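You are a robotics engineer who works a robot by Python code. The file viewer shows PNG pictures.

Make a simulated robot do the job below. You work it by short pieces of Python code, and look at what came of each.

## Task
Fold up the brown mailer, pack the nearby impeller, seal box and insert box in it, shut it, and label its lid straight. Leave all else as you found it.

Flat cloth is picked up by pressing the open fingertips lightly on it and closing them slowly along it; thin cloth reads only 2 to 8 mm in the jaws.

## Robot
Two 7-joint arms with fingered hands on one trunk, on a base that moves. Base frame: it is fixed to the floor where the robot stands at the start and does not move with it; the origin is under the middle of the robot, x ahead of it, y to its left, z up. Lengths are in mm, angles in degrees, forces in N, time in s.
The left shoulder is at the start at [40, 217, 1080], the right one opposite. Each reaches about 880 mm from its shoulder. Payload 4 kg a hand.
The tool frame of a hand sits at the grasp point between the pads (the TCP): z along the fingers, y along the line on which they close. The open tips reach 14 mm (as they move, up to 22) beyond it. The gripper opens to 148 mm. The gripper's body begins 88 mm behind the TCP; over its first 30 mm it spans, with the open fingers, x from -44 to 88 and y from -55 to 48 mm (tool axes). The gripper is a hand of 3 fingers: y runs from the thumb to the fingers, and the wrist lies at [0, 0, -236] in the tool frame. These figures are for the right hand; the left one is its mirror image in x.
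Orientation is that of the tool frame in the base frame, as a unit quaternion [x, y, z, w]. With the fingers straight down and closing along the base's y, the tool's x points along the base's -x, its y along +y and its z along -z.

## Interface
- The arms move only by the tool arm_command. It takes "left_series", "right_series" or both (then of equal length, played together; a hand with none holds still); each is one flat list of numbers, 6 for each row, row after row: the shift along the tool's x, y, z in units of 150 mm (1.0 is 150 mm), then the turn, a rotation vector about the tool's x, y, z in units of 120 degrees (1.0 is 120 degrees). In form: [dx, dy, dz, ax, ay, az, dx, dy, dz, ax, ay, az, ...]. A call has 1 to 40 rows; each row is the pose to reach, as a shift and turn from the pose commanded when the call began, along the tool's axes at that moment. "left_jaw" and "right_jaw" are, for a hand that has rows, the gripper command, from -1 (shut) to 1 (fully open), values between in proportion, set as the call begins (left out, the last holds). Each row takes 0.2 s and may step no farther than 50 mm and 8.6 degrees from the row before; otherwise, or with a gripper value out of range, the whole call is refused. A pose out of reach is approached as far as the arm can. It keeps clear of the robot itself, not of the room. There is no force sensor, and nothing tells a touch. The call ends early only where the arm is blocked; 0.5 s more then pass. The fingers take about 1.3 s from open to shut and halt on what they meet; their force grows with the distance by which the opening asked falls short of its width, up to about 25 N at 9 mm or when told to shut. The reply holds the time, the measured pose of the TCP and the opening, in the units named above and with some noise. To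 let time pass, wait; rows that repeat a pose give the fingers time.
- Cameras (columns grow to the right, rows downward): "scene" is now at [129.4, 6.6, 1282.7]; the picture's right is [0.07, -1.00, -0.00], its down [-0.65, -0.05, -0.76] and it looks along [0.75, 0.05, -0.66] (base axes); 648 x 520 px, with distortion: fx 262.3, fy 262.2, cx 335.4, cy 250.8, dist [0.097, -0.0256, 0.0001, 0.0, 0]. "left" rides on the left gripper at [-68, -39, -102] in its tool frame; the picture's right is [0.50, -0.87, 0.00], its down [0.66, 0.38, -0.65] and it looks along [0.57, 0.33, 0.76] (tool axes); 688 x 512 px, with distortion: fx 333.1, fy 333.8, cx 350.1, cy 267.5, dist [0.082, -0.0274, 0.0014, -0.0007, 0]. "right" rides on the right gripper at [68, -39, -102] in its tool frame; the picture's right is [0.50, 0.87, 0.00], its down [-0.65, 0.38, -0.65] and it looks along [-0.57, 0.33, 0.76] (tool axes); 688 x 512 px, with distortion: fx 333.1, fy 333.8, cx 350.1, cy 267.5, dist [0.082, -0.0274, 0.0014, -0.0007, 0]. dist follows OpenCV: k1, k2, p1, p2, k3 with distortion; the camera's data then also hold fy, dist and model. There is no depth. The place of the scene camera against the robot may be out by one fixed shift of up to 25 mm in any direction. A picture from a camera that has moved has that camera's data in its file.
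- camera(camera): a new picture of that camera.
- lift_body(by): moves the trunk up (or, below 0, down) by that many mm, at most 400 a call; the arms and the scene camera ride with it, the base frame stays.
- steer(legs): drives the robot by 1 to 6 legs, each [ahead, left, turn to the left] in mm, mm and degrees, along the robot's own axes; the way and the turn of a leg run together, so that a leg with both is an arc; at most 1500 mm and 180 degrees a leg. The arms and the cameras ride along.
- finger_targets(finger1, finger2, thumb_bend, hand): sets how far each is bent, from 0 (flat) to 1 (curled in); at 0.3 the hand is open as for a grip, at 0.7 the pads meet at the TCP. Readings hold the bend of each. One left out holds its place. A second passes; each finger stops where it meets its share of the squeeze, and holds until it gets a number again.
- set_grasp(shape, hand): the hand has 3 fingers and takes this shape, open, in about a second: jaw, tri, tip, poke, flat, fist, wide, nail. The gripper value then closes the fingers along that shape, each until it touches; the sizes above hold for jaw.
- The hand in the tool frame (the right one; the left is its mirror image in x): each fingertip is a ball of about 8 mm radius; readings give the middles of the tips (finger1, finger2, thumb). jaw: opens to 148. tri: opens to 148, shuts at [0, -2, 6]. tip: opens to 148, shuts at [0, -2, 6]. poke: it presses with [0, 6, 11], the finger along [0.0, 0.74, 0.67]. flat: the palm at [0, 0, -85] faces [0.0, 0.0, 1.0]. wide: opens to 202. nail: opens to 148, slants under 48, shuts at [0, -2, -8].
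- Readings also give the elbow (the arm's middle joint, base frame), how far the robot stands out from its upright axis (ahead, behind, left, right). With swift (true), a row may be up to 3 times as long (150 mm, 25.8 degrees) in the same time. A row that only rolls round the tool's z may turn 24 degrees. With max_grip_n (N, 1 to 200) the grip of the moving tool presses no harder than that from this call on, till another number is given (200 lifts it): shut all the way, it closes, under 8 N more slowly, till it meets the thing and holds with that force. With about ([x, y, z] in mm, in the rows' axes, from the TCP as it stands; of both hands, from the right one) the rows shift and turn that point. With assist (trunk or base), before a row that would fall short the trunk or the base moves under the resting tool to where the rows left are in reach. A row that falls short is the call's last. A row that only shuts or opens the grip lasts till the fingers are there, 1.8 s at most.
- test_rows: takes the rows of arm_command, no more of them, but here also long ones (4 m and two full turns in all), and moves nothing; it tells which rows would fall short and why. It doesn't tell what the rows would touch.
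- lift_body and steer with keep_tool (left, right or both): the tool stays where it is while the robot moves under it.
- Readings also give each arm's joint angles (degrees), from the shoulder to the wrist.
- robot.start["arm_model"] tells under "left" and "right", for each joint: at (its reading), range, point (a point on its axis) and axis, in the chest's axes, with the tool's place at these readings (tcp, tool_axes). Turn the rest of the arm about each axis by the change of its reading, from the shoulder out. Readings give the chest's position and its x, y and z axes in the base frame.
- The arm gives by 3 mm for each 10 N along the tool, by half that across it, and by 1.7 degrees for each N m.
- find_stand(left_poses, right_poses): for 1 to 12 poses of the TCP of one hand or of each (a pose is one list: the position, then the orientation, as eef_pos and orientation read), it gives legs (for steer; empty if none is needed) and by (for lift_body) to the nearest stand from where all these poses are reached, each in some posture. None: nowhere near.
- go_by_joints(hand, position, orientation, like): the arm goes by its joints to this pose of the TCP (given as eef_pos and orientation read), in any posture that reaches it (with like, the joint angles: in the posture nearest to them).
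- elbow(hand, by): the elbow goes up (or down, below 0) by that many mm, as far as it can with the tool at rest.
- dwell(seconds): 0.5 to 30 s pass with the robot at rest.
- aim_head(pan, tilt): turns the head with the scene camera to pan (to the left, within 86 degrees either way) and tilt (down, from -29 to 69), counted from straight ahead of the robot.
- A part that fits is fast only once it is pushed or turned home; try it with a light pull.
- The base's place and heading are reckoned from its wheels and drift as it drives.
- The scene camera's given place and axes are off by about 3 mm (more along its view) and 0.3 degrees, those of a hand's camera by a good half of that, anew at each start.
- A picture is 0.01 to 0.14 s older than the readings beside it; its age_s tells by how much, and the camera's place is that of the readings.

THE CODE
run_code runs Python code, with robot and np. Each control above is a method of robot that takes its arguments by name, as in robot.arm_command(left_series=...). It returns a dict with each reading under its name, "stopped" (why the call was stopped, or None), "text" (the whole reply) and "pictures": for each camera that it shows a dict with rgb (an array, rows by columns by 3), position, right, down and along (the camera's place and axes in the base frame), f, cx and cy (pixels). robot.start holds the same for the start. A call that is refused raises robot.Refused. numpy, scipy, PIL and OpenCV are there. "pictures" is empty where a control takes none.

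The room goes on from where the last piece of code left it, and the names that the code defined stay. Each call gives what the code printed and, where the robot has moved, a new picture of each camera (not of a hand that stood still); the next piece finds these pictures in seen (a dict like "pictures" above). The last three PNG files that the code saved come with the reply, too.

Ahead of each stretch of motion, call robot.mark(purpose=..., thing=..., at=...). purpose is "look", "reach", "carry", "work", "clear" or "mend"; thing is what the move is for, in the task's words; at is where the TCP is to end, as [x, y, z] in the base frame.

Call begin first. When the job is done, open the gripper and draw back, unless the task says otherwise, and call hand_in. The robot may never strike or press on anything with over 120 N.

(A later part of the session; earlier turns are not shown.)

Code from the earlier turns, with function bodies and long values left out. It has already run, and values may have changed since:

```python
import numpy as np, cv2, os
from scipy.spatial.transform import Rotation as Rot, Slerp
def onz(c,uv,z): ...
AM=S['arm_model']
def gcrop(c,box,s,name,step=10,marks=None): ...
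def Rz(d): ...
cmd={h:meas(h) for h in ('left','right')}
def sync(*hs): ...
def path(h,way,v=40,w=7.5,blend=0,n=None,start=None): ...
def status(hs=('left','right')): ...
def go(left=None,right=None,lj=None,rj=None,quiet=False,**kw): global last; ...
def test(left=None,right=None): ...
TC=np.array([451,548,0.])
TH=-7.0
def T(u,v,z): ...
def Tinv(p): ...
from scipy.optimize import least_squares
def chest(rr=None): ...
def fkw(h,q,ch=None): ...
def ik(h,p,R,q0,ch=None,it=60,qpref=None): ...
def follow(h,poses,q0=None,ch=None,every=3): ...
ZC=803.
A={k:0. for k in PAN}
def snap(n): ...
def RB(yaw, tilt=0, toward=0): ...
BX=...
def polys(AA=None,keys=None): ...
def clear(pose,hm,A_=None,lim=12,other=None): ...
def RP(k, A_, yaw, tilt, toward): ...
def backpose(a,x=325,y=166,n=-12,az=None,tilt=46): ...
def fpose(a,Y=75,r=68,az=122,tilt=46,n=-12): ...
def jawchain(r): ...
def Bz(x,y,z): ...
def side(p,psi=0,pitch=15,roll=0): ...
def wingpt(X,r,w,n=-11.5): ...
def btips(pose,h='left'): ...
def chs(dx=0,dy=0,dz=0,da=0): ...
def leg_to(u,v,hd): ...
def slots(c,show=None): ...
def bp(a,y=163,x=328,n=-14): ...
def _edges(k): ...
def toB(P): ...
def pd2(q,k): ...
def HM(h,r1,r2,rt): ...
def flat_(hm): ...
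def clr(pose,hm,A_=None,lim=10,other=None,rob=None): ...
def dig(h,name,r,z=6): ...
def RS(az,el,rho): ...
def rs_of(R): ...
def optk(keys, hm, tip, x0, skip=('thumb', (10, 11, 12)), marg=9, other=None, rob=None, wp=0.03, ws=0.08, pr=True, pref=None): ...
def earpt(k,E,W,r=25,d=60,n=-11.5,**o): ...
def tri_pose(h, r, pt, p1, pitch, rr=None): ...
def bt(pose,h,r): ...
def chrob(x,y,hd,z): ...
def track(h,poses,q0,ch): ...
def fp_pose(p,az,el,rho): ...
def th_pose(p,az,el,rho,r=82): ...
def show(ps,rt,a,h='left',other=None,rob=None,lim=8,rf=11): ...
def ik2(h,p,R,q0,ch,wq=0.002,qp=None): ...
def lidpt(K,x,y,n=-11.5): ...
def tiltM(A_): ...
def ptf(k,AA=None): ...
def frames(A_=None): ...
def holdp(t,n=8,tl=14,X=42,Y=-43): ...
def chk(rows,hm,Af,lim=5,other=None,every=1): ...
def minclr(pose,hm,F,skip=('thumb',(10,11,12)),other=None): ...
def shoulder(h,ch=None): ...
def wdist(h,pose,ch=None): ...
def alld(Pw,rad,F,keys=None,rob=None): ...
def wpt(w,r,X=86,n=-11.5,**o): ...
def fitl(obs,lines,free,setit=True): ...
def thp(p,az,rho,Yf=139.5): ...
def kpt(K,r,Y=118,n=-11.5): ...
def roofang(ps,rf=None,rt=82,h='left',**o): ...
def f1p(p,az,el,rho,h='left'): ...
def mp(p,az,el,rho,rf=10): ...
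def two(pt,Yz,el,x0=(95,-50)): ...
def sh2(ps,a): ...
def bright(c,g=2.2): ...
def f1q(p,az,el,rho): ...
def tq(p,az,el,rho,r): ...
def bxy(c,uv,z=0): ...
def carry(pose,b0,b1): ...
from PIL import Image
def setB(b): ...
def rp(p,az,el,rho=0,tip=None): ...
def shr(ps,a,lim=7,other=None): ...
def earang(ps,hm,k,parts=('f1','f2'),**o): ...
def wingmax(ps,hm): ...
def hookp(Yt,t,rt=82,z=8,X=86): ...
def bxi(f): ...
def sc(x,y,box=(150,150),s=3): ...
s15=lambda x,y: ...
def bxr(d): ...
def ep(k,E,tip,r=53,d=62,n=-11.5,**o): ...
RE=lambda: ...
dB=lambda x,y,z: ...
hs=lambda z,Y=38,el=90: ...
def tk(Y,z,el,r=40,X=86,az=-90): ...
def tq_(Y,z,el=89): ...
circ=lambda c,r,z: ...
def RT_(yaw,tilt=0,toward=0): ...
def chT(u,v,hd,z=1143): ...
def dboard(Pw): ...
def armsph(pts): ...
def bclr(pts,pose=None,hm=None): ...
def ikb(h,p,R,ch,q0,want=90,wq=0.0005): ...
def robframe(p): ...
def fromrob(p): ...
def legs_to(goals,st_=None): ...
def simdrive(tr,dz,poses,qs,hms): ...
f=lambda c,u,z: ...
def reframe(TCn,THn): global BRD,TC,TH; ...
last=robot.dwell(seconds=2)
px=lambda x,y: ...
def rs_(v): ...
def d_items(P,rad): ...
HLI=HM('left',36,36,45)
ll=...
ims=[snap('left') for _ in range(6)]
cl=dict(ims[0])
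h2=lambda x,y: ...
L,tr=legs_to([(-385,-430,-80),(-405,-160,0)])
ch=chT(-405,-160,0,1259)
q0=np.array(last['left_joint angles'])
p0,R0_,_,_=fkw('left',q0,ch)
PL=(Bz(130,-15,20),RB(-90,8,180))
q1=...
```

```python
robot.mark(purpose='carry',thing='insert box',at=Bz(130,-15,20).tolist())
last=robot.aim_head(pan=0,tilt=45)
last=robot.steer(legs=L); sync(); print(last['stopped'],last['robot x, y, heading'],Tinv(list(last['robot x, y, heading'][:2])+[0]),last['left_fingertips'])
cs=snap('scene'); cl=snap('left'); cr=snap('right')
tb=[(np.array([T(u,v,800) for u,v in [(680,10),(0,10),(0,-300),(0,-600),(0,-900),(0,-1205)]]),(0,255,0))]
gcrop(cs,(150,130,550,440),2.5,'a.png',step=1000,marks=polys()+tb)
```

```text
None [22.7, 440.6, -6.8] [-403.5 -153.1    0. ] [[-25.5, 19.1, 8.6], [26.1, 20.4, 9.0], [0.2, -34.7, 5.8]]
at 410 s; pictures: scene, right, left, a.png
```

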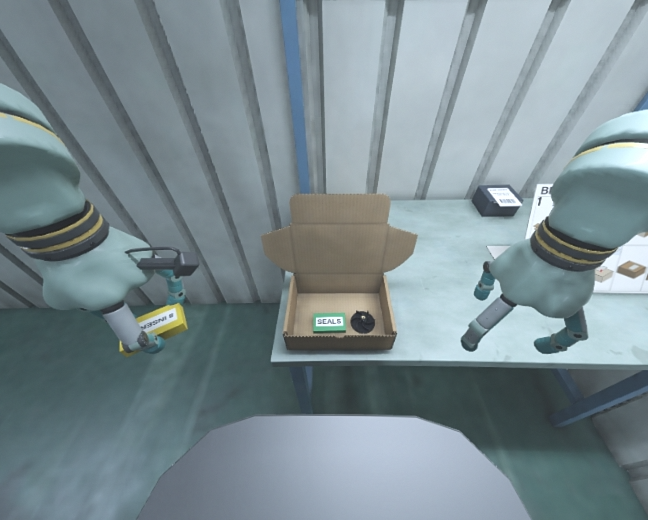

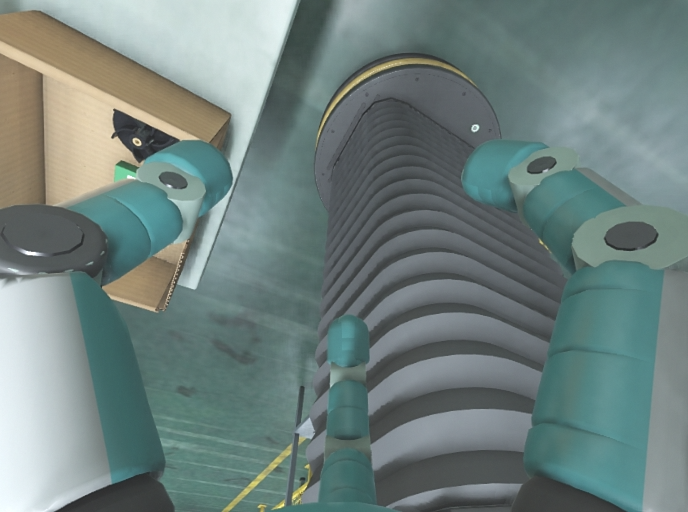

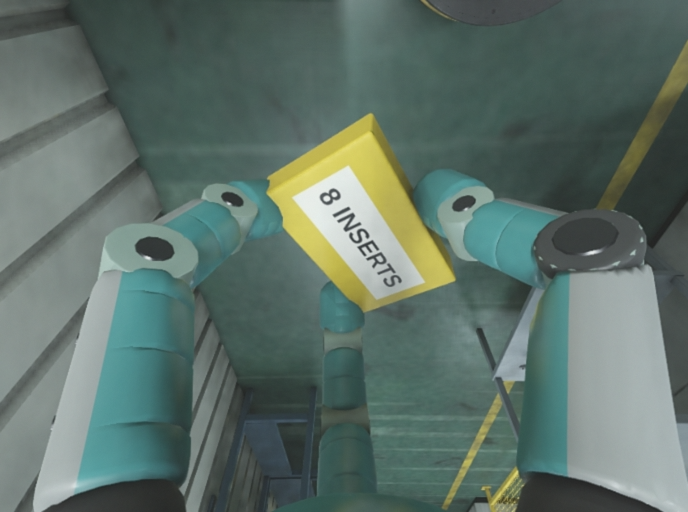

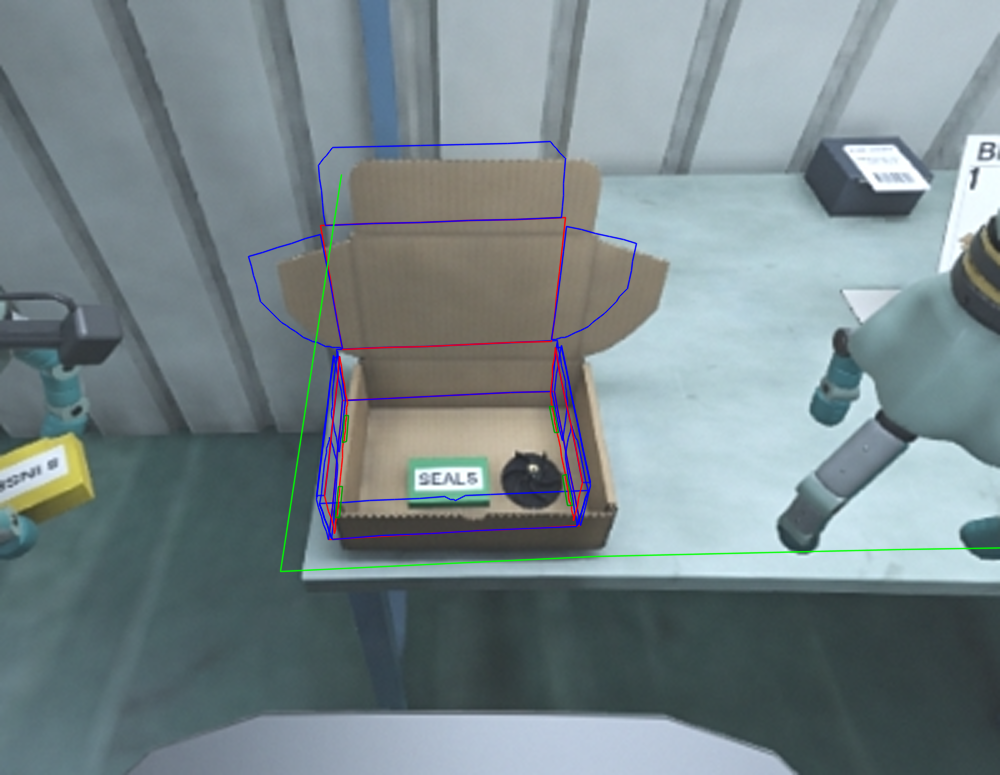

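```python
cor=onz(cr,(195.5,288),800); e1=onz(cr,(296,2),800); print(Tinv(cor),Tinv(e1),'scene',f(cs,(271.3,361),800),f(cs,(548,363),800),f(cs,(647,364),800))
sA=onz(cs,(271.3,361),800); sB=onz(cs,(647,364),800)
a1=np.degrees(np.arctan2(*(cor-e1)[[1,0]]))-90; a2=np.degrees(np.arctan2(*(sA-sB)[[1,0]]))-90; print(a1,a2)
THn=(a1+a2)/2; reframe(cor*[1,1,0]-Rz(THn)@[0,5,0],THn)
print(TC,TH,'robot',Tinv(list(last['robot x, y, heading'][:2])+[0]),last['robot x, y, heading'][2]-TH)
ims=[snap('scene') for _ in range(6)]; cs=dict(ims[0]); cs['rgb']=np.mean([c['rgb'] for c in ims],0).astype(np.uint8)
gcrop(cs,(250,180,430,370),5,'a.png',step=1000,marks=polys())
gcrop(cr,(0,0,320,330),3,'b.png',step=1000,marks=polys())
```

```text
[ -2.7 -19.5 800. ] [ -14.  -430.5  800. ] scene [-8.6, -14.2, 800.0] [-33.3, -669.2, 800.0] [-39.0, -887.8, 800.0]
-5.530132999105035 -5.95123352820832
[431.3 541.2   0. ] -5.740683263656678 robot [-396.5 -141.     0. ] -1.0593167363433222
at 410 s; pictures: a.png, b.png
```

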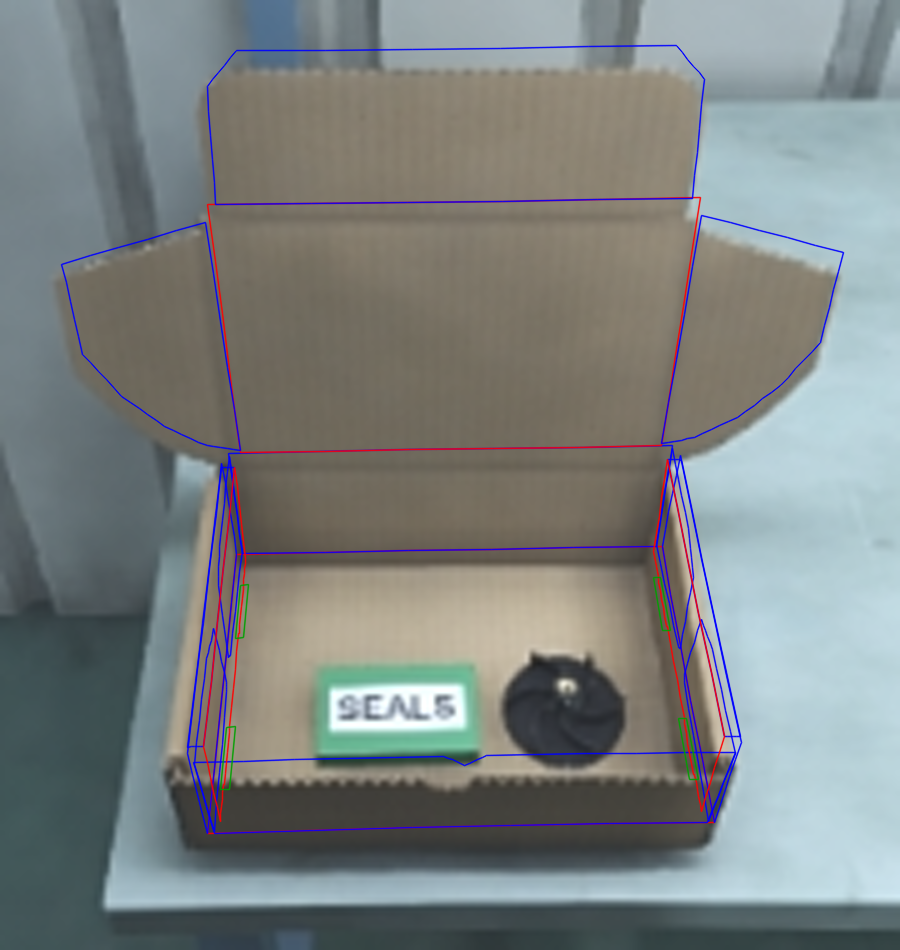

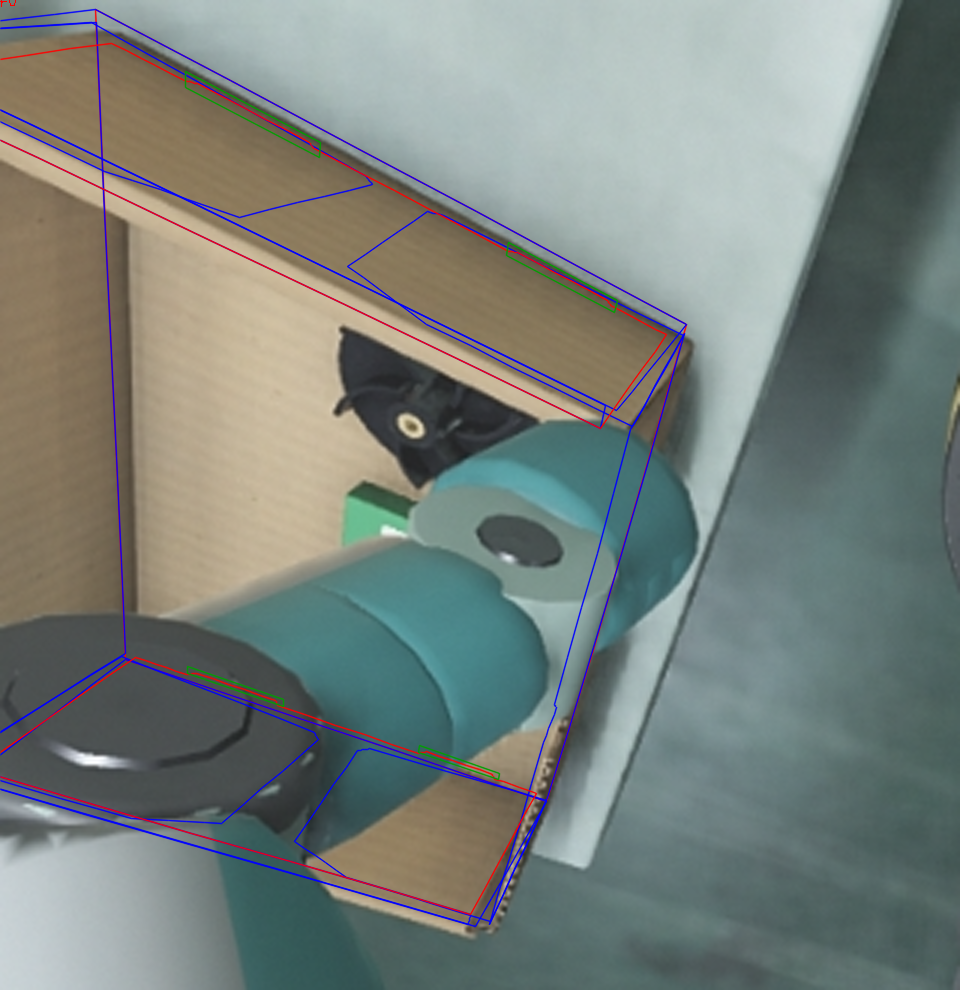

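```python
s3=lambda x,y:((x+.5)/3-.5,(y+.5)/3-.5); s5=lambda x,y:(250+(x+.5)/5-.5,180+(y+.5)/5-.5)
sobs=[(cs,s5(186,850),'base',-3,131,-3),(cs,s5(706,847),'base',-3,-131,-3),(cs,s5(238,563),'base',171.5,120),(cs,s5(646,562),'base',171.5,-120),(cs,s5(55,279),'DL',388,193.3),(cs,s5(842,273),'DR',388,-193.3),(cs,s5(450,789),'F',-73.1,0)]
fitl(sobs,[(cs,s5(450,70),'tuck',(502,-90),(502,90))],['x','y','a','K','F']); bS=dict(o=BX['o'].copy(),a=BX['a'])
SBm=np.array([bxy(cs,s5(*u),12.5) for u in [(317,665),(474,664),(478,750),(317,751)]]); print('seal',SBm[:,:2].tolist())
E=np.array([bxy(cs,s5(*u),2) for u in [(502,710),(520,750),(570,767),(612,750),(626,715),(605,672),(563,654),(520,672)]])
s=least_squares(lambda v:np.linalg.norm(E[:,:2]-v[:2],axis=1)-v[2],[70,-60,34]); print('imp',s.x); IC=s.x[:2]
fitl([(cr,s3(108,30),'base',172.5,-131,-3),(cr,s3(693,342),'base',-1,-131,-3),(cr,s3(474,936),'RL',2,211,-3)],[(cr,s3(128,300),'base',(171.5,0),(171.5,100)),(cr,s3(136,600),'base',(171.5,0),(171.5,100)),(cr,s3(400,188),'base',(0,-131,-3),(171,-131,-3))],['x','y','a'])
print('scene bias',toB(bS['o']+[0,0,ZC]),bS['a']-BX['a'],'hub',bxy(cr,s3(410,426),26))
```

```text
o [437.1 385.    0. ] T [  21.3 -154.8] a -6.3 {'K': 87, 'F': 83} res [1.1 2.  2.8 2.1 2.8 1.  0.3] [0.7]
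seal [[92.7, 70.2], [92.8, -15.9], [42.2, -16.5], [42.1, 67.3]]
imp [ 71.3 -64.3  33.5]
o [441.  384.8   0. ] T [  25.2 -154.7] a -4.9 {} res [0.9 1.4 2.7] [1.9 0.3 1.2]
scene bias [-3.9 -0.1  0. ] -1.3925122635602252 hub [ 73.4 -65.7  26. ]
at 410 s; pictures: none, as the robot has not moved
```

```python
BX['a']=-5.5; A['K']=86.; A['F']=84.
tg=(Bz(10,70,240),RB(-90,7,180)); q1,e,m,pts=ik2('left',*tg,[92,30,-88,120,-128,112,-128],chest()); print(np.round(q1),e,m)
q0=np.array(last['left_joint angles'])
for s_ in np.linspace(0,1,7):
    pp,RR_,pts,_=fkw('left',q0+(q1-q0)*s_); print(np.round(toB(pp)),clr((pp,RR_),HLI,A,lim=60,other=(cmd['right'],HM('right',55,55,55))))
last=robot.go_by_joints(hand='left',position=tg[0].tolist(),orientation=Rot.from_matrix(tg[1]).as_quat().tolist(),like=q1.tolist()); cmd['left']=tg; status(['left']); print(last['left_fingertips'])
cl=snap('left'); gcrop(cl,(0,0,688,512),1.5,'a.png',step=1000,marks=polys())
```

```text
[  91.   24.  -89.  116. -131.  112. -123.] 6.339329028984012e-05 27.963943945009518
[-101.  264.  310.] 
[-89. 354. 312.] 
[-86. 376. 271.] 
[-62. 320. 225.] 
[-30. 219. 209.] 
[-11. 122. 218.] 
[ 10.  70. 240.] 
Traceback (most recent call last):
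  File "code222", line 6, in <module>
    last=robot.go_by_joints(hand='left',position=tg[0].tolist(),orientation=Rot.from_matrix(tg[1]).as_quat().tolist(),like=q1.tolist()); cmd['left']=tg; status(['left']); print(last['left_fingertips'])
Refused: it found no way there; nothing moved
at 410 s; pictures: scene
```

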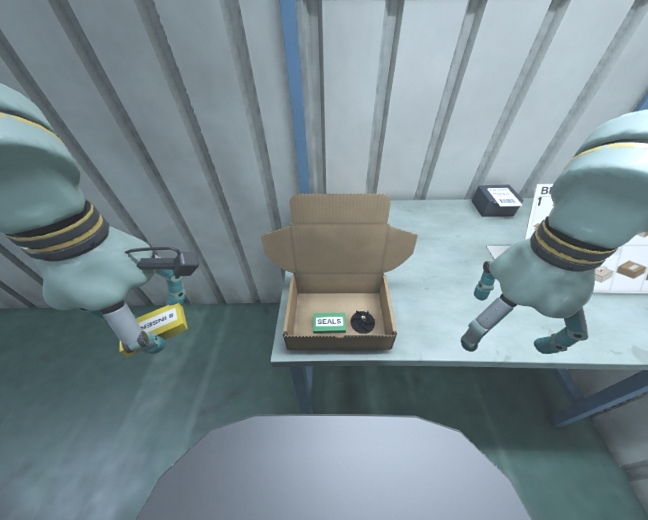

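```python
cands=[((0,120,200),-90,6,[92,30,-88,120,-128,112,-128]),((-20,160,215),-90,5,[92,40,-84,128,-125,114,-128]),((-40,200,230),-80,0,[80,50,-70,130,-118,110,-120]),((-50,240,240),-70,0,[60,60,-50,132,-112,105,-110]),((-60,280,250),-65,0,[50,68,-40,134,-108,100,-105])]
for pb,psi,tl,qq in cands:
    tg=(Bz(*pb),RB(psi,tl,180)); q1,e,a,pts=ik('left',*tg,qq)
    P=np.array([toB(fkw('left',q0+(q1-q0)*s_)[0]) for s_ in np.linspace(0,1,15)]); tl_=max(np.degrees(np.arccos(-fkw('left',q0+(q1-q0)*s_)[1][2,2])) for s_ in np.linspace(0,1,15))
    print(pb,np.round(q1),round(e),'minz',P[:,2].min().round(),'maxY',P[:,1].max().round(),'tilt',round(tl_))
    try:
        last=robot.go_by_joints(hand='left',position=tg[0].tolist(),orientation=Rot.from_matrix(tg[1]).as_quat().tolist(),like=q1.tolist()); cmd['left']=tg; status(['left']); print(last['left_fingertips']); break
    except robot.Refused as e_: print('  refused',e_)
```

```text
(0, 120, 200) [  87.   32.  -91.  121. -134.  109. -124.] 0 minz 184.0 maxY 381.0 tilt 24
  refused it found no way there; nothing moved
(-20, 160, 215) [  88.   39.  -89.  127. -132.  111. -127.] 0 minz 200.0 maxY 379.0 tilt 22
  refused it found no way there; nothing moved
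(-40, 200, 230) [  85.   46.  -82.  128. -129.  118. -126.] 0 minz 214.0 maxY 384.0 tilt 19
  refused it found no way there; nothing moved
(-50, 240, 240) [  80.   52.  -73.  131. -133.  126. -126.] 0 minz 224.0 maxY 394.0 tilt 14
  refused it found no way there; nothing moved
(-60, 280, 250) [  76.   59.  -66.  132. -134.  131. -129.] 0 minz 237.0 maxY 403.0 tilt 10
  refused it found no way there; nothing moved
at 410 s; pictures: scene
```

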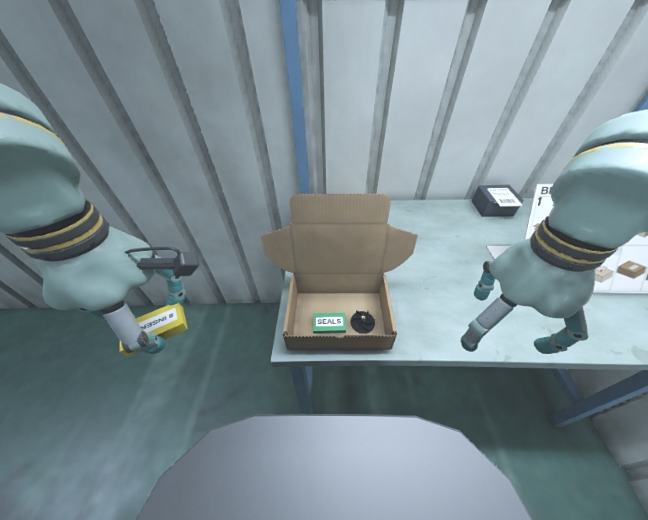

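```python
print(last['left_joint angles'],np.round(toB(cmd['left'][0])))
PL=(Bz(136,-27,20),RB(-90,9,180))
ll=path('left',[(Bz(10,120,230),RB(-85,7,180)),(Bz(118,-27,140),PL[1]),PL],v=42,blend=40)
t=test(left=ll); q=follow('left',ll,every=2)
```

```text
[-34.6, 130.3, 40.9, 139.0, -90.5, 77.3, -101.8] [-95. 263. 308.]
left hand would fall short: row 5, 6, 7, 8, 9, 10, 11, 12, 13 (row 5: joint 1, 2 at its end (1 is at the shoulder); short by 40.0 mm and 4.0 degrees; another posture of the arm reaches the last pose; with assist the robot looks for a place from which the rows are in reach)
left fingertips at the last pose, as now bent (base frame): [[591.0, 316.0, 818.0], [597.0, 367.0, 818.0], [540.0, 346.0, 812.0]]
0 [ 389.9  624.9 1095.6] q [ -42.  137.   44.  136.  -92.   72. -100.] e 0 0 elb [ 313.  864. 1455.] wr [ 384.  624. 1331.]
2 [ 426.8  563.  1063.7] q [ -59.  144.   58.  129. -104.   78. -102.] e 0 0 elb [ 377.  819. 1407.] wr [ 409.  563. 1299.]
3 [ 445.2  532.1 1047.8] q [ -59.  144.   56.  128. -104.   72. -105.] e 24 3 elb [ 377.  819. 1406.] wr [ 417.  568. 1292.]
4 [ 463.6  501.3 1031.5] q [ -59.  144.   54.  127. -104.   66. -108.] e 49 6 elb [ 378.  820. 1405.] wr [ 425.  572. 1285.]
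5 [ 481.8  470.8 1014.4] q [ -59.  144.   52.  125. -104.   60. -109.] e 76 9 elb [ 378.  820. 1404.] wr [ 432.  577. 1278.]
6 [499.8 440.5 996.9] q [ -59.  144.   50.  124. -104.   56. -109.] e 105 12 elb [ 378.  821. 1403.] wr [ 438.  581. 1273.]
7 [517.9 410.1 979.5] q [ -59.  144.   49.  123. -104.   51. -109.] e 136 14 elb [ 378.  821. 1403.] wr [ 443.  585. 1269.]
8 [536.  379.8 962.1] q [ -59.  144.   48.  126. -111.   48. -102.] e 165 18 elb [ 378.  821. 1402.] wr [ 432.  585. 1263.]
9 [552.6 354.4 937.7] q [ -59.  144.   46.  125. -111.   44. -102.] e 198 20 elb [ 378.  822. 1402.] wr [ 438.  591. 1257.]
10 [562.1 346.  900.9] q [ -59.  144.   43.  125. -114.   40.  -99.] e 225 20 elb [ 378.  823. 1400.] wr [ 438.  600. 1243.]
11 [567.9 345.4 861.9] q [ -59.  144.   39.  125. -115.   36.  -97.] e 250 20 elb [ 378.  824. 1399.] wr [ 440.  611. 1229.]
12 [573.7 344.9 823. ] q [ -59.  144.   36.  125. -117.   33.  -96.] e 276 20 elb [ 378.  825. 1397.] wr [ 441.  621. 1217.]
at 410 s; pictures: scene
```

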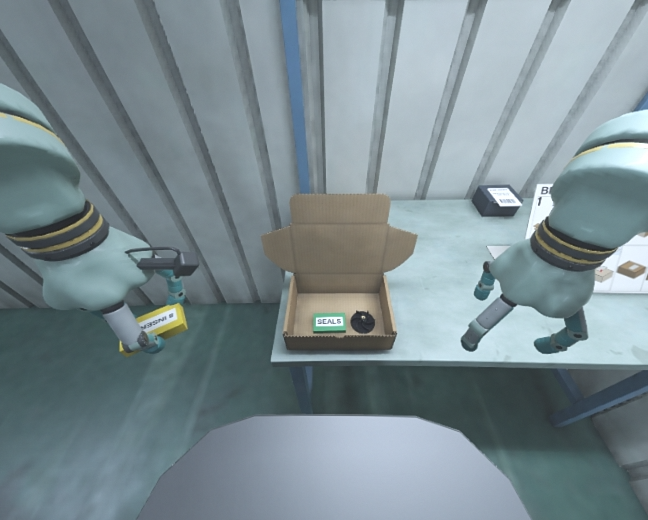

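```python
def tryj(pb,psi,tl,qq,uselike=True):
    global last
    tg=(Bz(*pb),RB(psi,tl,180)); q1,e,a,pts=ik('left',*tg,qq)
    kw=dict(like=q1.tolist()) if uselike else {}
    try:
        last=robot.go_by_joints(hand='left',position=tg[0].tolist(),orientation=Rot.from_matrix(tg[1]).as_quat().tolist(),**kw); cmd['left']=tg; print('went',pb); status(['left']); print(last['left_fingertips']); return True
    except robot.Refused as e_: print(pb,np.round(q1),'refused',e_); return False
robot.mark(purpose='carry',thing='insert box',at=Bz(136,-27,20).tolist())
for a_ in [((20,60,230),-90,7,[92,24,-88,116,-128,112,-124],False),((10,100,300),-90,5,[95,30,-80,120,-128,112,-124],True),((20,200,220),-80,0,[70,40,-70,120,-120,110,-120],True),((0,260,200),-70,0,[50,50,-60,125,-110,100,-105],True),((20,340,220),-65,0,[40,65,-45,120,-110,100,-105],True),((-20,400,260),-60,0,[20,80,-20,125,-110,100,-105],True)]:
    if tryj(*a_): break
```

```text
(20, 60, 230) [  91.   22.  -90.  113. -131.  110. -124.] refused it found no way there; nothing moved
(10, 100, 300) [  98.   28.  -85.  115. -124.  117. -131.] refused it found no way there; nothing moved
(20, 200, 220) [  84.   43.  -83.  115. -131.  117. -136.] refused it found no way there; nothing moved
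(0, 260, 200) [  78.   53.  -79.  120. -134.  117. -132.] refused it found no way there; nothing moved
(20, 340, 220) [  74.   60.  -69.  112. -138.  124. -147.] refused it found no way there; nothing moved
went (-20, 400, 260)
left pos [ 459.4  785.9 1063.1] err [0.  1.1 0.1] rot err 0.3 w 44.3 q [ -27.7  136.     2.5  117.3  -74.8   55.1 -135. ] elb [ 269.6  884.5 1477.9]
    tips [[487.3, 770.6, 1054.4], [467.1, 818.1, 1054.1], [427.7, 771.7, 1057.4]] bend [0.57, 0.56, 0.56]
clock 412.6 stopped None chest [28.5, 441.4, 1257.8]
[[-25.5, 19.1, 8.6], [26.1, 20.4, 9.0], [0.2, -34.7, 5.8]]
at 413 s; pictures: scene, left
```

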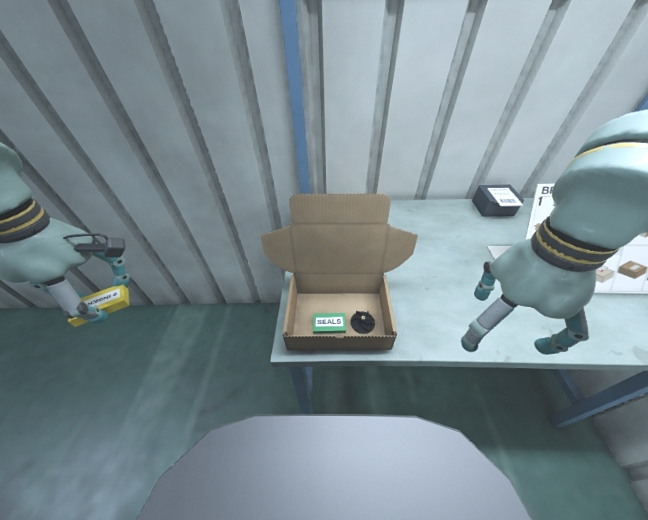

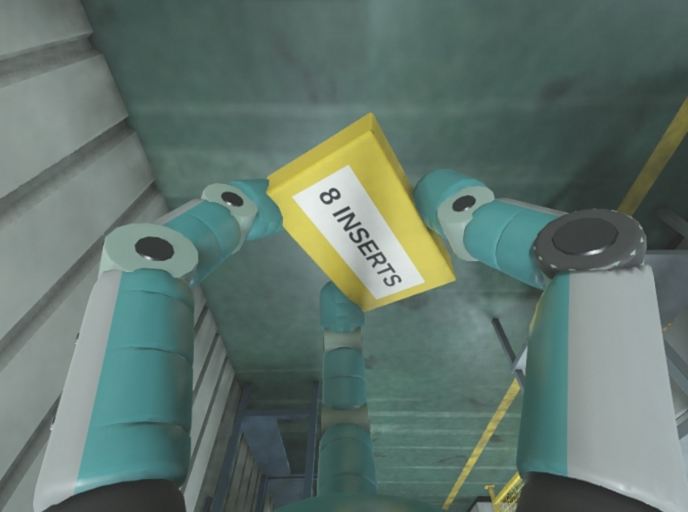

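```python
def selfmo(h,pose,q0,sgn,n=400,step=1.5):
    lo,hi=np.array(AM[h]['range']).T; q=np.array(q0,float); out=[]; prev=None
    for i in range(n):
        pp,RR_,pts,ax=fkw(h,q); J=np.vstack([np.cross(ax,pp-pts).T/300,ax.T]); nv=np.linalg.svd(J)[2][-1]
        if prev is None:
            dz=fkw(h,q+nv*0.5)[2][3][2]-pts[3][2]; nv*=sgn*np.sign(dz)
        elif nv@prev<0: nv=-nv
        prev=nv; q=q+nv*step
        for _ in range(2):
            pp,RR_,pts,ax=fkw(h,q); J=np.vstack([np.cross(ax,pp-pts).T/300,ax.T]); q=q+np.degrees(np.linalg.pinv(J)@np.r_[(pose[0]-pp)/300,Rot.from_matrix(pose[1]@RR_.T).as_rotvec()])
        out.append((q.copy(),pts[3].copy()))
        if (q<lo+2).any() or (q>hi-2).any(): break
    return out
q0=np.array(last['left_joint angles']); print(np.round(robframe(cmd['left'][0])))
for dx,dy,dz in [(0,0,0),(-40,40,0),(-60,70,0),(0,100,0),(-80,100,0)]:
    ps=(cmd['left'][0]+dB(dx,dy,dz),cmd['left'][1]); q=q0
    for r_ in path('left',[ps],v=15): q=ik('left',*r_,q)[0]
    o=selfmo('left',ps,q,-1); print((dx,dy,dz),len(o))
    for qq,el in o[::max(1,len(o)//7)]+o[-1:]: print('    ',np.round(qq),np.round(robframe(el)))
```

```text
[ 393.  394. 1063.]
(0, 0, 0) 71
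     [ -28.  135.    4.  117.  -75.   56. -135.] [ 191.  474. 1474.]
     [ -30.  129.   10.  117.  -84.   64. -133.] [ 181.  498. 1449.]
     [ -32.  124.   17.  117.  -91.   73. -133.] [ 175.  519. 1421.]
     [ -36.  118.   26.  117.  -98.   81. -133.] [ 170.  534. 1393.]
     [ -41.  114.   35.  117. -103.   89. -135.] [ 168.  545. 1367.]
     [ -48.  111.   45.  117. -108.   95. -136.] [ 167.  552. 1344.]
     [ -56.  109.   56.  117. -113.  101. -138.] [ 167.  556. 1324.]
     [ -64.  108.   66.  117. -116.  106. -140.] [ 168.  559. 1307.]
     [ -64.  108.   66.  117. -116.  106. -140.] [ 168.  559. 1307.]
(-40, 40, 0) 88
     [ -19.  131.   -7.  120.  -79.   57. -139.] [ 143.  498. 1472.]
     [ -18.  123.   -1.  120.  -89.   68. -138.] [ 128.  526. 1438.]
     [ -18.  115.    7.  120.  -97.   79. -139.] [ 118.  548. 1399.]
     [ -22.  108.   16.  120. -105.   90. -141.] [ 113.  563. 1362.]
     [ -29.  104.   27.  120. -111.   99. -143.] [ 111.  571. 1332.]
     [ -39.  101.   40.  120. -116.  105. -145.] [ 111.  575. 1311.]
     [ -50.   99.   53.  120. -119.  109. -147.] [ 112.  576. 1296.]
     [ -61.   98.   66.  120. -121.  113. -148.] [ 113.  577. 1285.]
     [ -64.   98.   69.  120. -122.  114. -149.] [ 113.  577. 1282.]
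(-60, 70, 0) 107
     [ -12.  128.  -15.  120.  -80.   58. -145.] [ 114.  510. 1468.]
     [  -8.  119.   -9.  120.  -92.   73. -144.] [  94.  542. 1422.]
     [  -6.  109.   -2.  120. -103.   88. -146.] [  81.  566. 1370.]
     [  -8.  100.    7.  120. -114.  102. -150.] [  78.  578. 1320.]
     [ -18.   95.   22.  120. -120.  111. -153.] [  79.  582. 1289.]
     [ -32.   93.   38.  120. -123.  115. -155.] [  80.  583. 1278.]
     [ -48.   92.   54.  120. -124.  117. -156.] [  81.  583. 1272.]
     [ -63.   92.   71.  120. -125.  118. -157.] [  81.  583. 1268.]
     [ -64.   92.   72.  120. -125.  118. -157.] [  81.  583. 1268.]
(0, 100, 0) 81
     [ -24.  128.   -5.  104.  -75.   63. -156.] [ 155.  510. 1449.]
     [ -23.  121.    2.  104.  -85.   72. -154.] [ 142.  532. 1420.]
     [ -25.  115.    9.  104.  -95.   82. -154.] [ 132.  549. 1389.]
     [ -28.  109.   19.  104. -103.   90. -155.] [ 126.  561. 1360.]
     [ -34.  105.   29.  104. -109.   98. -157.] [ 123.  568. 1334.]
     [ -43.  102.   41.  104. -114.  104. -159.] [ 123.  572. 1315.]
     [ -52.  101.   53.  104. -118.  108. -161.] [ 123.  574. 1300.]
     [ -62.  100.   65.  104. -121.  112. -162.] [ 123.  575. 1288.]
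     [ -65.   99.   68.  104. -122.  113. -163.] [ 123.  575. 1285.]
(-80, 100, 0) 174
     [  -6.  127.  -23.  119.  -80.   59. -151.] [  87.  518. 1465.]
     [   6.  112.  -18.  119.  -99.   83. -151.] [  55.  561. 1388.]
     [  23.   99.  -23.  119. -115.  104. -157.] [  46.  581. 1313.]
     [  49.   95.  -44.  119. -123.  114. -161.] [  48.  585. 1280.]
     [  75.   93.  -68.  119. -126.  118. -163.] [  49.  585. 1267.]
     [ 101.   93.  -92.  119. -128.  121. -164.] [  50.  585. 1259.]
     [ 127.   93. -117.  119. -130.  124. -166.] [  52.  585. 1250.]
     [ 153.   95. -141.  119. -135.  129. -169.] [  54.  584. 1236.]
     [ 158.   96. -145.  119. -136.  131. -170.] [  55.  584. 1231.]
at 413 s; pictures: none, as the robot has not moved
```

```python
import inspect
status()
from PIL import Image
c1=snap('scene'); c2=snap('left')
Image.fromarray(c1['rgb']).resize((1296,1040)).save('/tmp/a.png'); Image.fromarray(c2['rgb']).save('/tmp/b.png')
print(AM['left']['range'])
print(robframe(cmd['left'][0]), toB(cmd['left'][0]))
```

```text
left pos [ 459.4  785.9 1063.1] err [0.  1.1 0.1] rot err 0.3 w 44.3 q [ -27.7  136.     2.5  117.3  -74.8   55.1 -135. ] elb [ 269.6  884.5 1477.9]
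    tips [[487.3, 770.6, 1054.4], [467.1, 818.1, 1054.1], [427.7, 771.7, 1057.4]] bend [0.57, 0.56, 0.56]
right pos [ 325.3  168.5 1089.7] err [ 0.4 -1.5 -0.6] rot err 0.2 w 94.9 q [ 110.6   56.8  -99.3  138.2 -109.8  105.2   46.7] elb [ 214.5  -92.6 1336.4]
    tips [[293.4, 125.4, 1083.7], [303.8, 217.9, 1084.0], [379.2, 162.2, 1084.0]] bend [0.45, 0.45, 0.44]
clock 412.6 stopped None chest [28.5, 441.4, 1257.8]
[[-66.0, 170.0], [-23.0, 147.0], [-147.0, 147.0], [2.0, 144.0], [-164.0, 164.0], [-164.0, 164.0], [-172.0, 172.0]]
[ 392.6  393.7 1063. ] [-20. 400. 260.]
at 413 s; pictures: a.png, b.png
```

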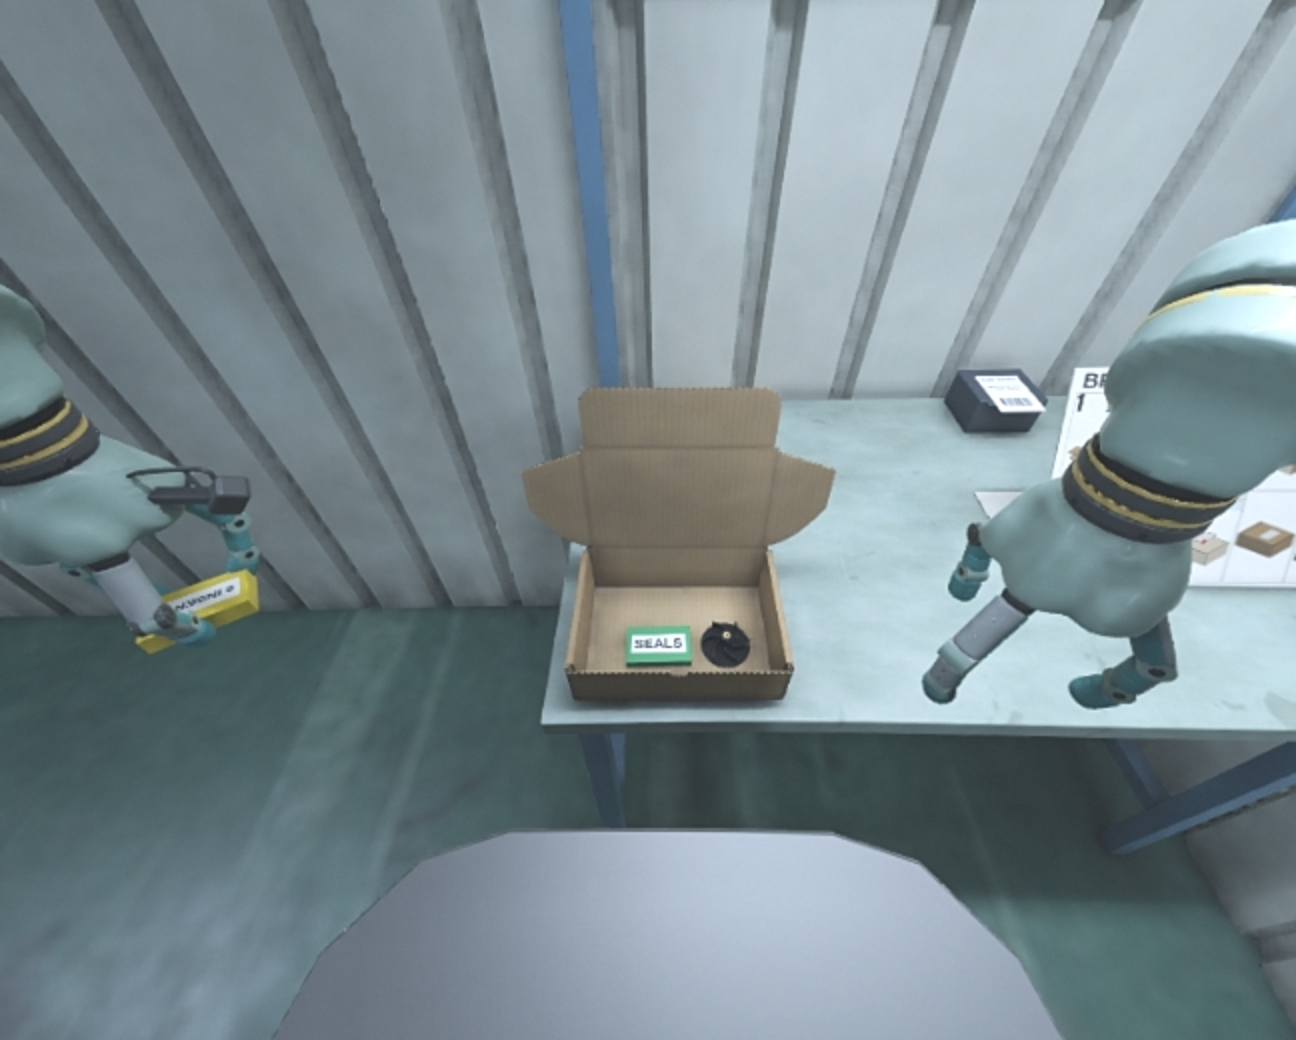

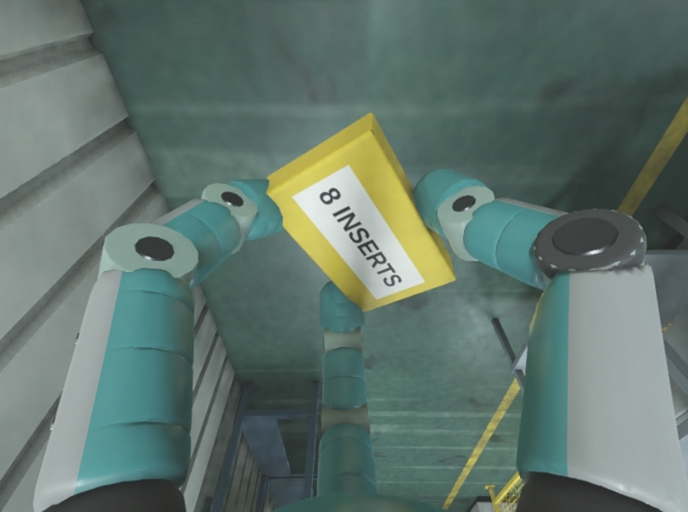

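```python
h='left'
q0=np.array(last['left_joint angles'])
for sh,psi in [((-80,100,0),-55),((-80,100,0),-60),((-90,90,0),-55),((-100,100,0),-55),((-120,80,0),-55),((-140,60,0),-55),((-160,40,0),-55)]:
    tg=(cmd['left'][0]+dB(*sh),RB(psi))
    P=path('left',[tg]); q=q0.copy()
    for p,R in P: q,e,a,pts=ik('left',p,R,q)
    print(sh,psi,'robot',np.round(robframe(tg[0])),'q',np.round(q),'e',round(e,1),'elb',np.round(pts[3]))
    o=selfmo('left',tg,q,-1)
    for qq,el in o[::max(1,len(o)//10)]+[o[-1]]: print('     ',np.round(qq),np.round(el))
```

```text
(-80, 100, 0) -55 robot [ 310.  492. 1063.] q [  -6.  128.  -23.  119.  -79.   58. -146.] e 0.0 elb [ 173.  942. 1468.]
      [  -6.  127.  -23.  119.  -80.   59. -146.] [ 171.  944. 1465.]
      [   2.  116.  -19.  119.  -94.   76. -145.] [ 150.  980. 1412.]
      [  12.  106.  -18.  119. -107.   92. -148.] [ 139. 1003. 1354.]
      [  26.   98.  -25.  119. -117.  106. -152.] [ 138. 1013. 1306.]
      [  45.   95.  -40.  119. -122.  113. -155.] [ 139. 1015. 1283.]
      [  63.   94.  -57.  119. -124.  117. -157.] [ 140. 1016. 1272.]
      [  82.   93.  -74.  119. -126.  119. -158.] [ 141. 1016. 1265.]
      [ 100.   93.  -91.  119. -128.  121. -159.] [ 142. 1016. 1259.]
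      [ 118.   93. -109.  119. -129.  123. -160.] [ 143. 1015. 1253.]
      [ 137.   94. -126.  119. -132.  126. -162.] [ 144. 1015. 1246.]
      [ 155.   95. -143.  119. -135.  130. -164.] [ 147. 1014. 1234.]
      [ 158.   96. -145.  119. -136.  131. -165.] [ 147. 1014. 1231.]
(-80, 100, 0) -60 robot [ 310.  492. 1063.] q [  -6.  127.  -23.  119.  -80.   59. -151.] e 0.0 elb [ 172.  943. 1466.]
      [  -5.  127.  -23.  119.  -81.   60. -151.] [ 170.  946. 1463.]
      [   2.  116.  -19.  119.  -95.   76. -150.] [ 149.  981. 1410.]
      [  12.  106.  -18.  119. -107.   93. -153.] [ 139. 1004. 1352.]
      [  27.   98.  -26.  119. -117.  107. -158.] [ 138. 1013. 1305.]
      [  45.   95.  -40.  119. -122.  113. -160.] [ 139. 1015. 1283.]
      [  64.   94.  -57.  119. -125.  117. -162.] [ 140. 1016. 1272.]
      [  82.   93.  -75.  119. -126.  119. -163.] [ 141. 1016. 1265.]
      [ 101.   93.  -92.  119. -128.  121. -164.] [ 142. 1016. 1259.]
      [ 119.   93. -109.  119. -129.  123. -165.] [ 143. 1015. 1253.]
      [ 137.   94. -127.  119. -132.  126. -167.] [ 144. 1015. 1245.]
      [ 156.   95. -143.  119. -135.  130. -169.] [ 147. 1014. 1233.]
      [ 159.   96. -146.  119. -136.  131. -170.] [ 147. 1014. 1230.]
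(-90, 90, 0) -55 robot [ 301.  482. 1063.] q [  -5.  128.  -24.  122.  -80.   57. -143.] e 0.0 elb [ 167.  940. 1472.]
      [  -4.  128.  -24.  122.  -81.   58. -143.] [ 166.  943. 1469.]
      [   4.  117.  -21.  122.  -94.   75. -142.] [ 144.  979. 1416.]
      [  15.  107.  -21.  122. -106.   91. -145.] [ 133. 1003. 1357.]
      [  30.   99.  -29.  122. -116.  105. -150.] [ 132. 1013. 1310.]
      [  48.   96.  -43.  122. -121.  112. -153.] [ 133. 1016. 1286.]
      [  66.   95.  -60.  122. -124.  116. -155.] [ 134. 1016. 1273.]
      [  85.   94.  -77.  122. -126.  119. -156.] [ 135. 1017. 1264.]
      [ 103.   94.  -94.  122. -128.  122. -157.] [ 137. 1016. 1257.]
      [ 122.   94. -112.  122. -130.  124. -159.] [ 138. 1016. 1249.]
      [ 140.   95. -128.  122. -133.  128. -161.] [ 140. 1015. 1239.]
      [ 158.   97. -144.  122. -138.  134. -165.] [ 143. 1014. 1223.]
      [ 160.   98. -146.  122. -139.  135. -165.] [ 144. 1013. 1220.]
(-100, 100, 0) -55 robot [ 290.  491. 1063.] q [  -2.  128.  -28.  122.  -80.   57. -146.] e 0.0 elb [ 156.  944. 1472.]
      [  -1.  127.  -27.  122.  -81.   58. -145.] [ 154.  946. 1469.]
      [   8.  118.  -26.  122.  -94.   74. -145.] [ 132.  980. 1419.]
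      [  19.  109.  -27.  122. -105.   89. -147.] [ 121. 1002. 1366.]
      [  34.  102.  -35.  122. -113.  102. -151.] [ 118. 1013. 1322.]
      [  51.   99.  -48.  122. -119.  110. -154.] [ 118. 1017. 1295.]
      [  68.   97.  -63.  122. -123.  115. -156.] [ 120. 1018. 1278.]
      [  86.   96.  -78.  122. -126.  119. -158.] [ 121. 1018. 1265.]
      [ 103.   96.  -94.  122. -129.  123. -160.] [ 123. 1018. 1254.]
      [ 121.   97. -109.  122. -132.  127. -162.] [ 125. 1017. 1243.]
      [ 138.   98. -124.  122. -136.  132. -165.] [ 128. 1016. 1229.]
      [ 154.  100. -138.  122. -142.  139. -170.] [ 133. 1014. 1210.]
      [ 154.  100. -138.  122. -142.  139. -170.] [ 133. 1014. 1210.]
(-120, 80, 0) -55 robot [ 271.  471. 1063.] q [   1.  130.  -30.  128.  -82.   55. -140.] e 0.0 elb [ 145.  939. 1481.]
      [   1.  129.  -30.  128.  -83.   56. -140.] [ 144.  941. 1478.]
      [  11.  119.  -29.  128.  -95.   72. -140.] [ 121.  977. 1427.]
      [  23.  111.  -31.  128. -104.   87. -142.] [ 109. 1001. 1373.]
      [  38.  104.  -39.  128. -112.  100. -146.] [ 106. 1012. 1328.]
      [  55.  101.  -52.  128. -118.  108. -149.] [ 106. 1017. 1298.]
      [  72.   99.  -66.  128. -122.  115. -151.] [ 108. 1019. 1278.]
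      [  90.   98.  -81.  128. -125.  120. -154.] [ 110. 1019. 1263.]
      [ 107.   98.  -96.  128. -129.  124. -156.] [ 113. 1019. 1249.]
      [ 124.   99. -111.  128. -133.  129. -159.] [ 116. 1018. 1234.]
      [ 141.  100. -125.  128. -138.  136. -164.] [ 120. 1016. 1216.]
      [ 155.  102. -136.  128. -146.  145. -170.] [ 126. 1012. 1196.]
(-140, 60, 0) -55 robot [ 251.  451. 1063.] q [   3.  132.  -32.  134.  -85.   52. -134.] e 0.0 elb [ 136.  934. 1489.]
      [   3.  131.  -31.  134.  -85.   53. -134.] [ 134.  936. 1487.]
      [  13.  121.  -31.  134.  -96.   70. -134.] [ 111.  973. 1435.]
      [  26.  112.  -34.  134. -104.   85. -137.] [  99.  999. 1380.]
      [  41.  106.  -42.  134. -111.   98. -141.] [  95. 1012. 1333.]
      [  58.  102.  -54.  134. -117.  108. -144.] [  96. 1017. 1301.]
      [  75.  100.  -68.  134. -121.  114. -147.] [  98. 1019. 1279.]
      [  92.   99.  -83.  134. -125.  120. -150.] [ 101. 1019. 1260.]
      [ 110.   99.  -98.  134. -128.  126. -152.] [ 104. 1019. 1244.]
      [ 127.  100. -112.  134. -133.  132. -156.] [ 108. 1018. 1226.]
      [ 143.  102. -125.  134. -139.  140. -161.] [ 114. 1015. 1206.]
      [ 157.  105. -135.  134. -148.  151. -170.] [ 122. 1010. 1184.]
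      [ 157.  105. -136.  134. -149.  152. -170.] [ 122. 1010. 1182.]
(-160, 40, 0) -55 robot [ 232.  430. 1063.] q [   4.  133.  -33.  140.  -87.   49. -128.] e 0.0 elb [ 129.  927. 1499.]
      [   5.  133.  -33.  140.  -88.   50. -128.] [ 127.  930. 1496.]
      [  15.  123.  -32.  140.  -97.   67. -129.] [ 103.  969. 1443.]
      [  27.  114.  -35.  140. -104.   83. -132.] [  90.  996. 1387.]
      [  42.  107.  -43.  140. -111.   97. -136.] [  86. 1011. 1339.]
      [  59.  103.  -55.  140. -116.  107. -139.] [  88. 1017. 1304.]
      [  77.  101.  -69.  140. -120.  114. -142.] [  90. 1019. 1279.]
      [  94.  101.  -83.  140. -123.  120. -145.] [  94. 1020. 1259.]
      [ 111.  101.  -98.  140. -127.  127. -148.] [  98. 1019. 1240.]
      [ 128.  102. -112.  140. -132.  134. -152.] [ 103. 1017. 1221.]
      [ 144.  103. -125.  140. -139.  143. -158.] [ 109. 1014. 1199.]
      [ 157.  106. -134.  140. -148.  155. -167.] [ 118. 1009. 1177.]
      [ 159.  107. -136.  140. -152.  159. -171.] [ 121. 1007. 1171.]
at 413 s; pictures: none, as the robot has not moved
```

```python
tg=(cmd['left'][0]+dB(-88,102,0),RB(-53))
P=path('left',[tg],v=25)
t=test(left=P)
robot.mark(purpose='mend',thing='insert box (left arm posture)',at=tg[0].tolist())
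go(left=P)
o=selfmo('left',tg,np.array(last['left_joint angles']),-1)
for qq,el in o[::max(1,len(o)//10)]+[o[-1]]: print('     ',np.round(qq),np.round(el))
```

```text
every row is in reach
left fingertips at the last pose, as now bent (base frame): [[411.0, 883.0, 1054.0], [385.0, 927.0, 1054.0], [352.0, 876.0, 1057.0]]
left pos [ 380.8  895.1 1061.9] err [-0.8  0.3 -1.1] rot err 0.4 w 44.3 q [  -1.7  126.1  -25.9  120.5  -82.    59.4 -144.1] elb [ 157.5  949.5 1464.5]
    tips [[410.4, 883.2, 1053.5], [384.7, 927.9, 1052.7], [351.1, 877.2, 1056.1]] bend [0.57, 0.56, 0.56]
clock 414.4 stopped None chest [26.7, 442.1, 1258.6]
      [  -3.  126.  -24.  120.  -83.   61. -144.] [ 160.  952. 1459.]
      [   6.  115.  -21.  120.  -96.   78. -143.] [ 140.  986. 1405.]
      [  17.  105.  -22.  120. -108.   94. -147.] [ 130. 1007. 1348.]
      [  33.   99.  -32.  120. -117.  106. -151.] [ 129. 1015. 1306.]
      [  51.   96.  -47.  120. -122.  113. -153.] [ 131. 1017. 1284.]
      [  70.   95.  -63.  120. -124.  117. -155.] [ 132. 1017. 1272.]
      [  88.   94.  -81.  120. -127.  120. -157.] [ 133. 1017. 1263.]
      [ 107.   94.  -98.  120. -129.  122. -158.] [ 134. 1017. 1256.]
      [ 125.   95. -115.  120. -131.  125. -160.] [ 136. 1017. 1247.]
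      [ 144.   96. -132.  120. -134.  129. -162.] [ 138. 1016. 1236.]
      [ 160.   98. -145.  120. -140.  136. -166.] [ 142. 1014. 1219.]
at 414 s; pictures: scene, left
```

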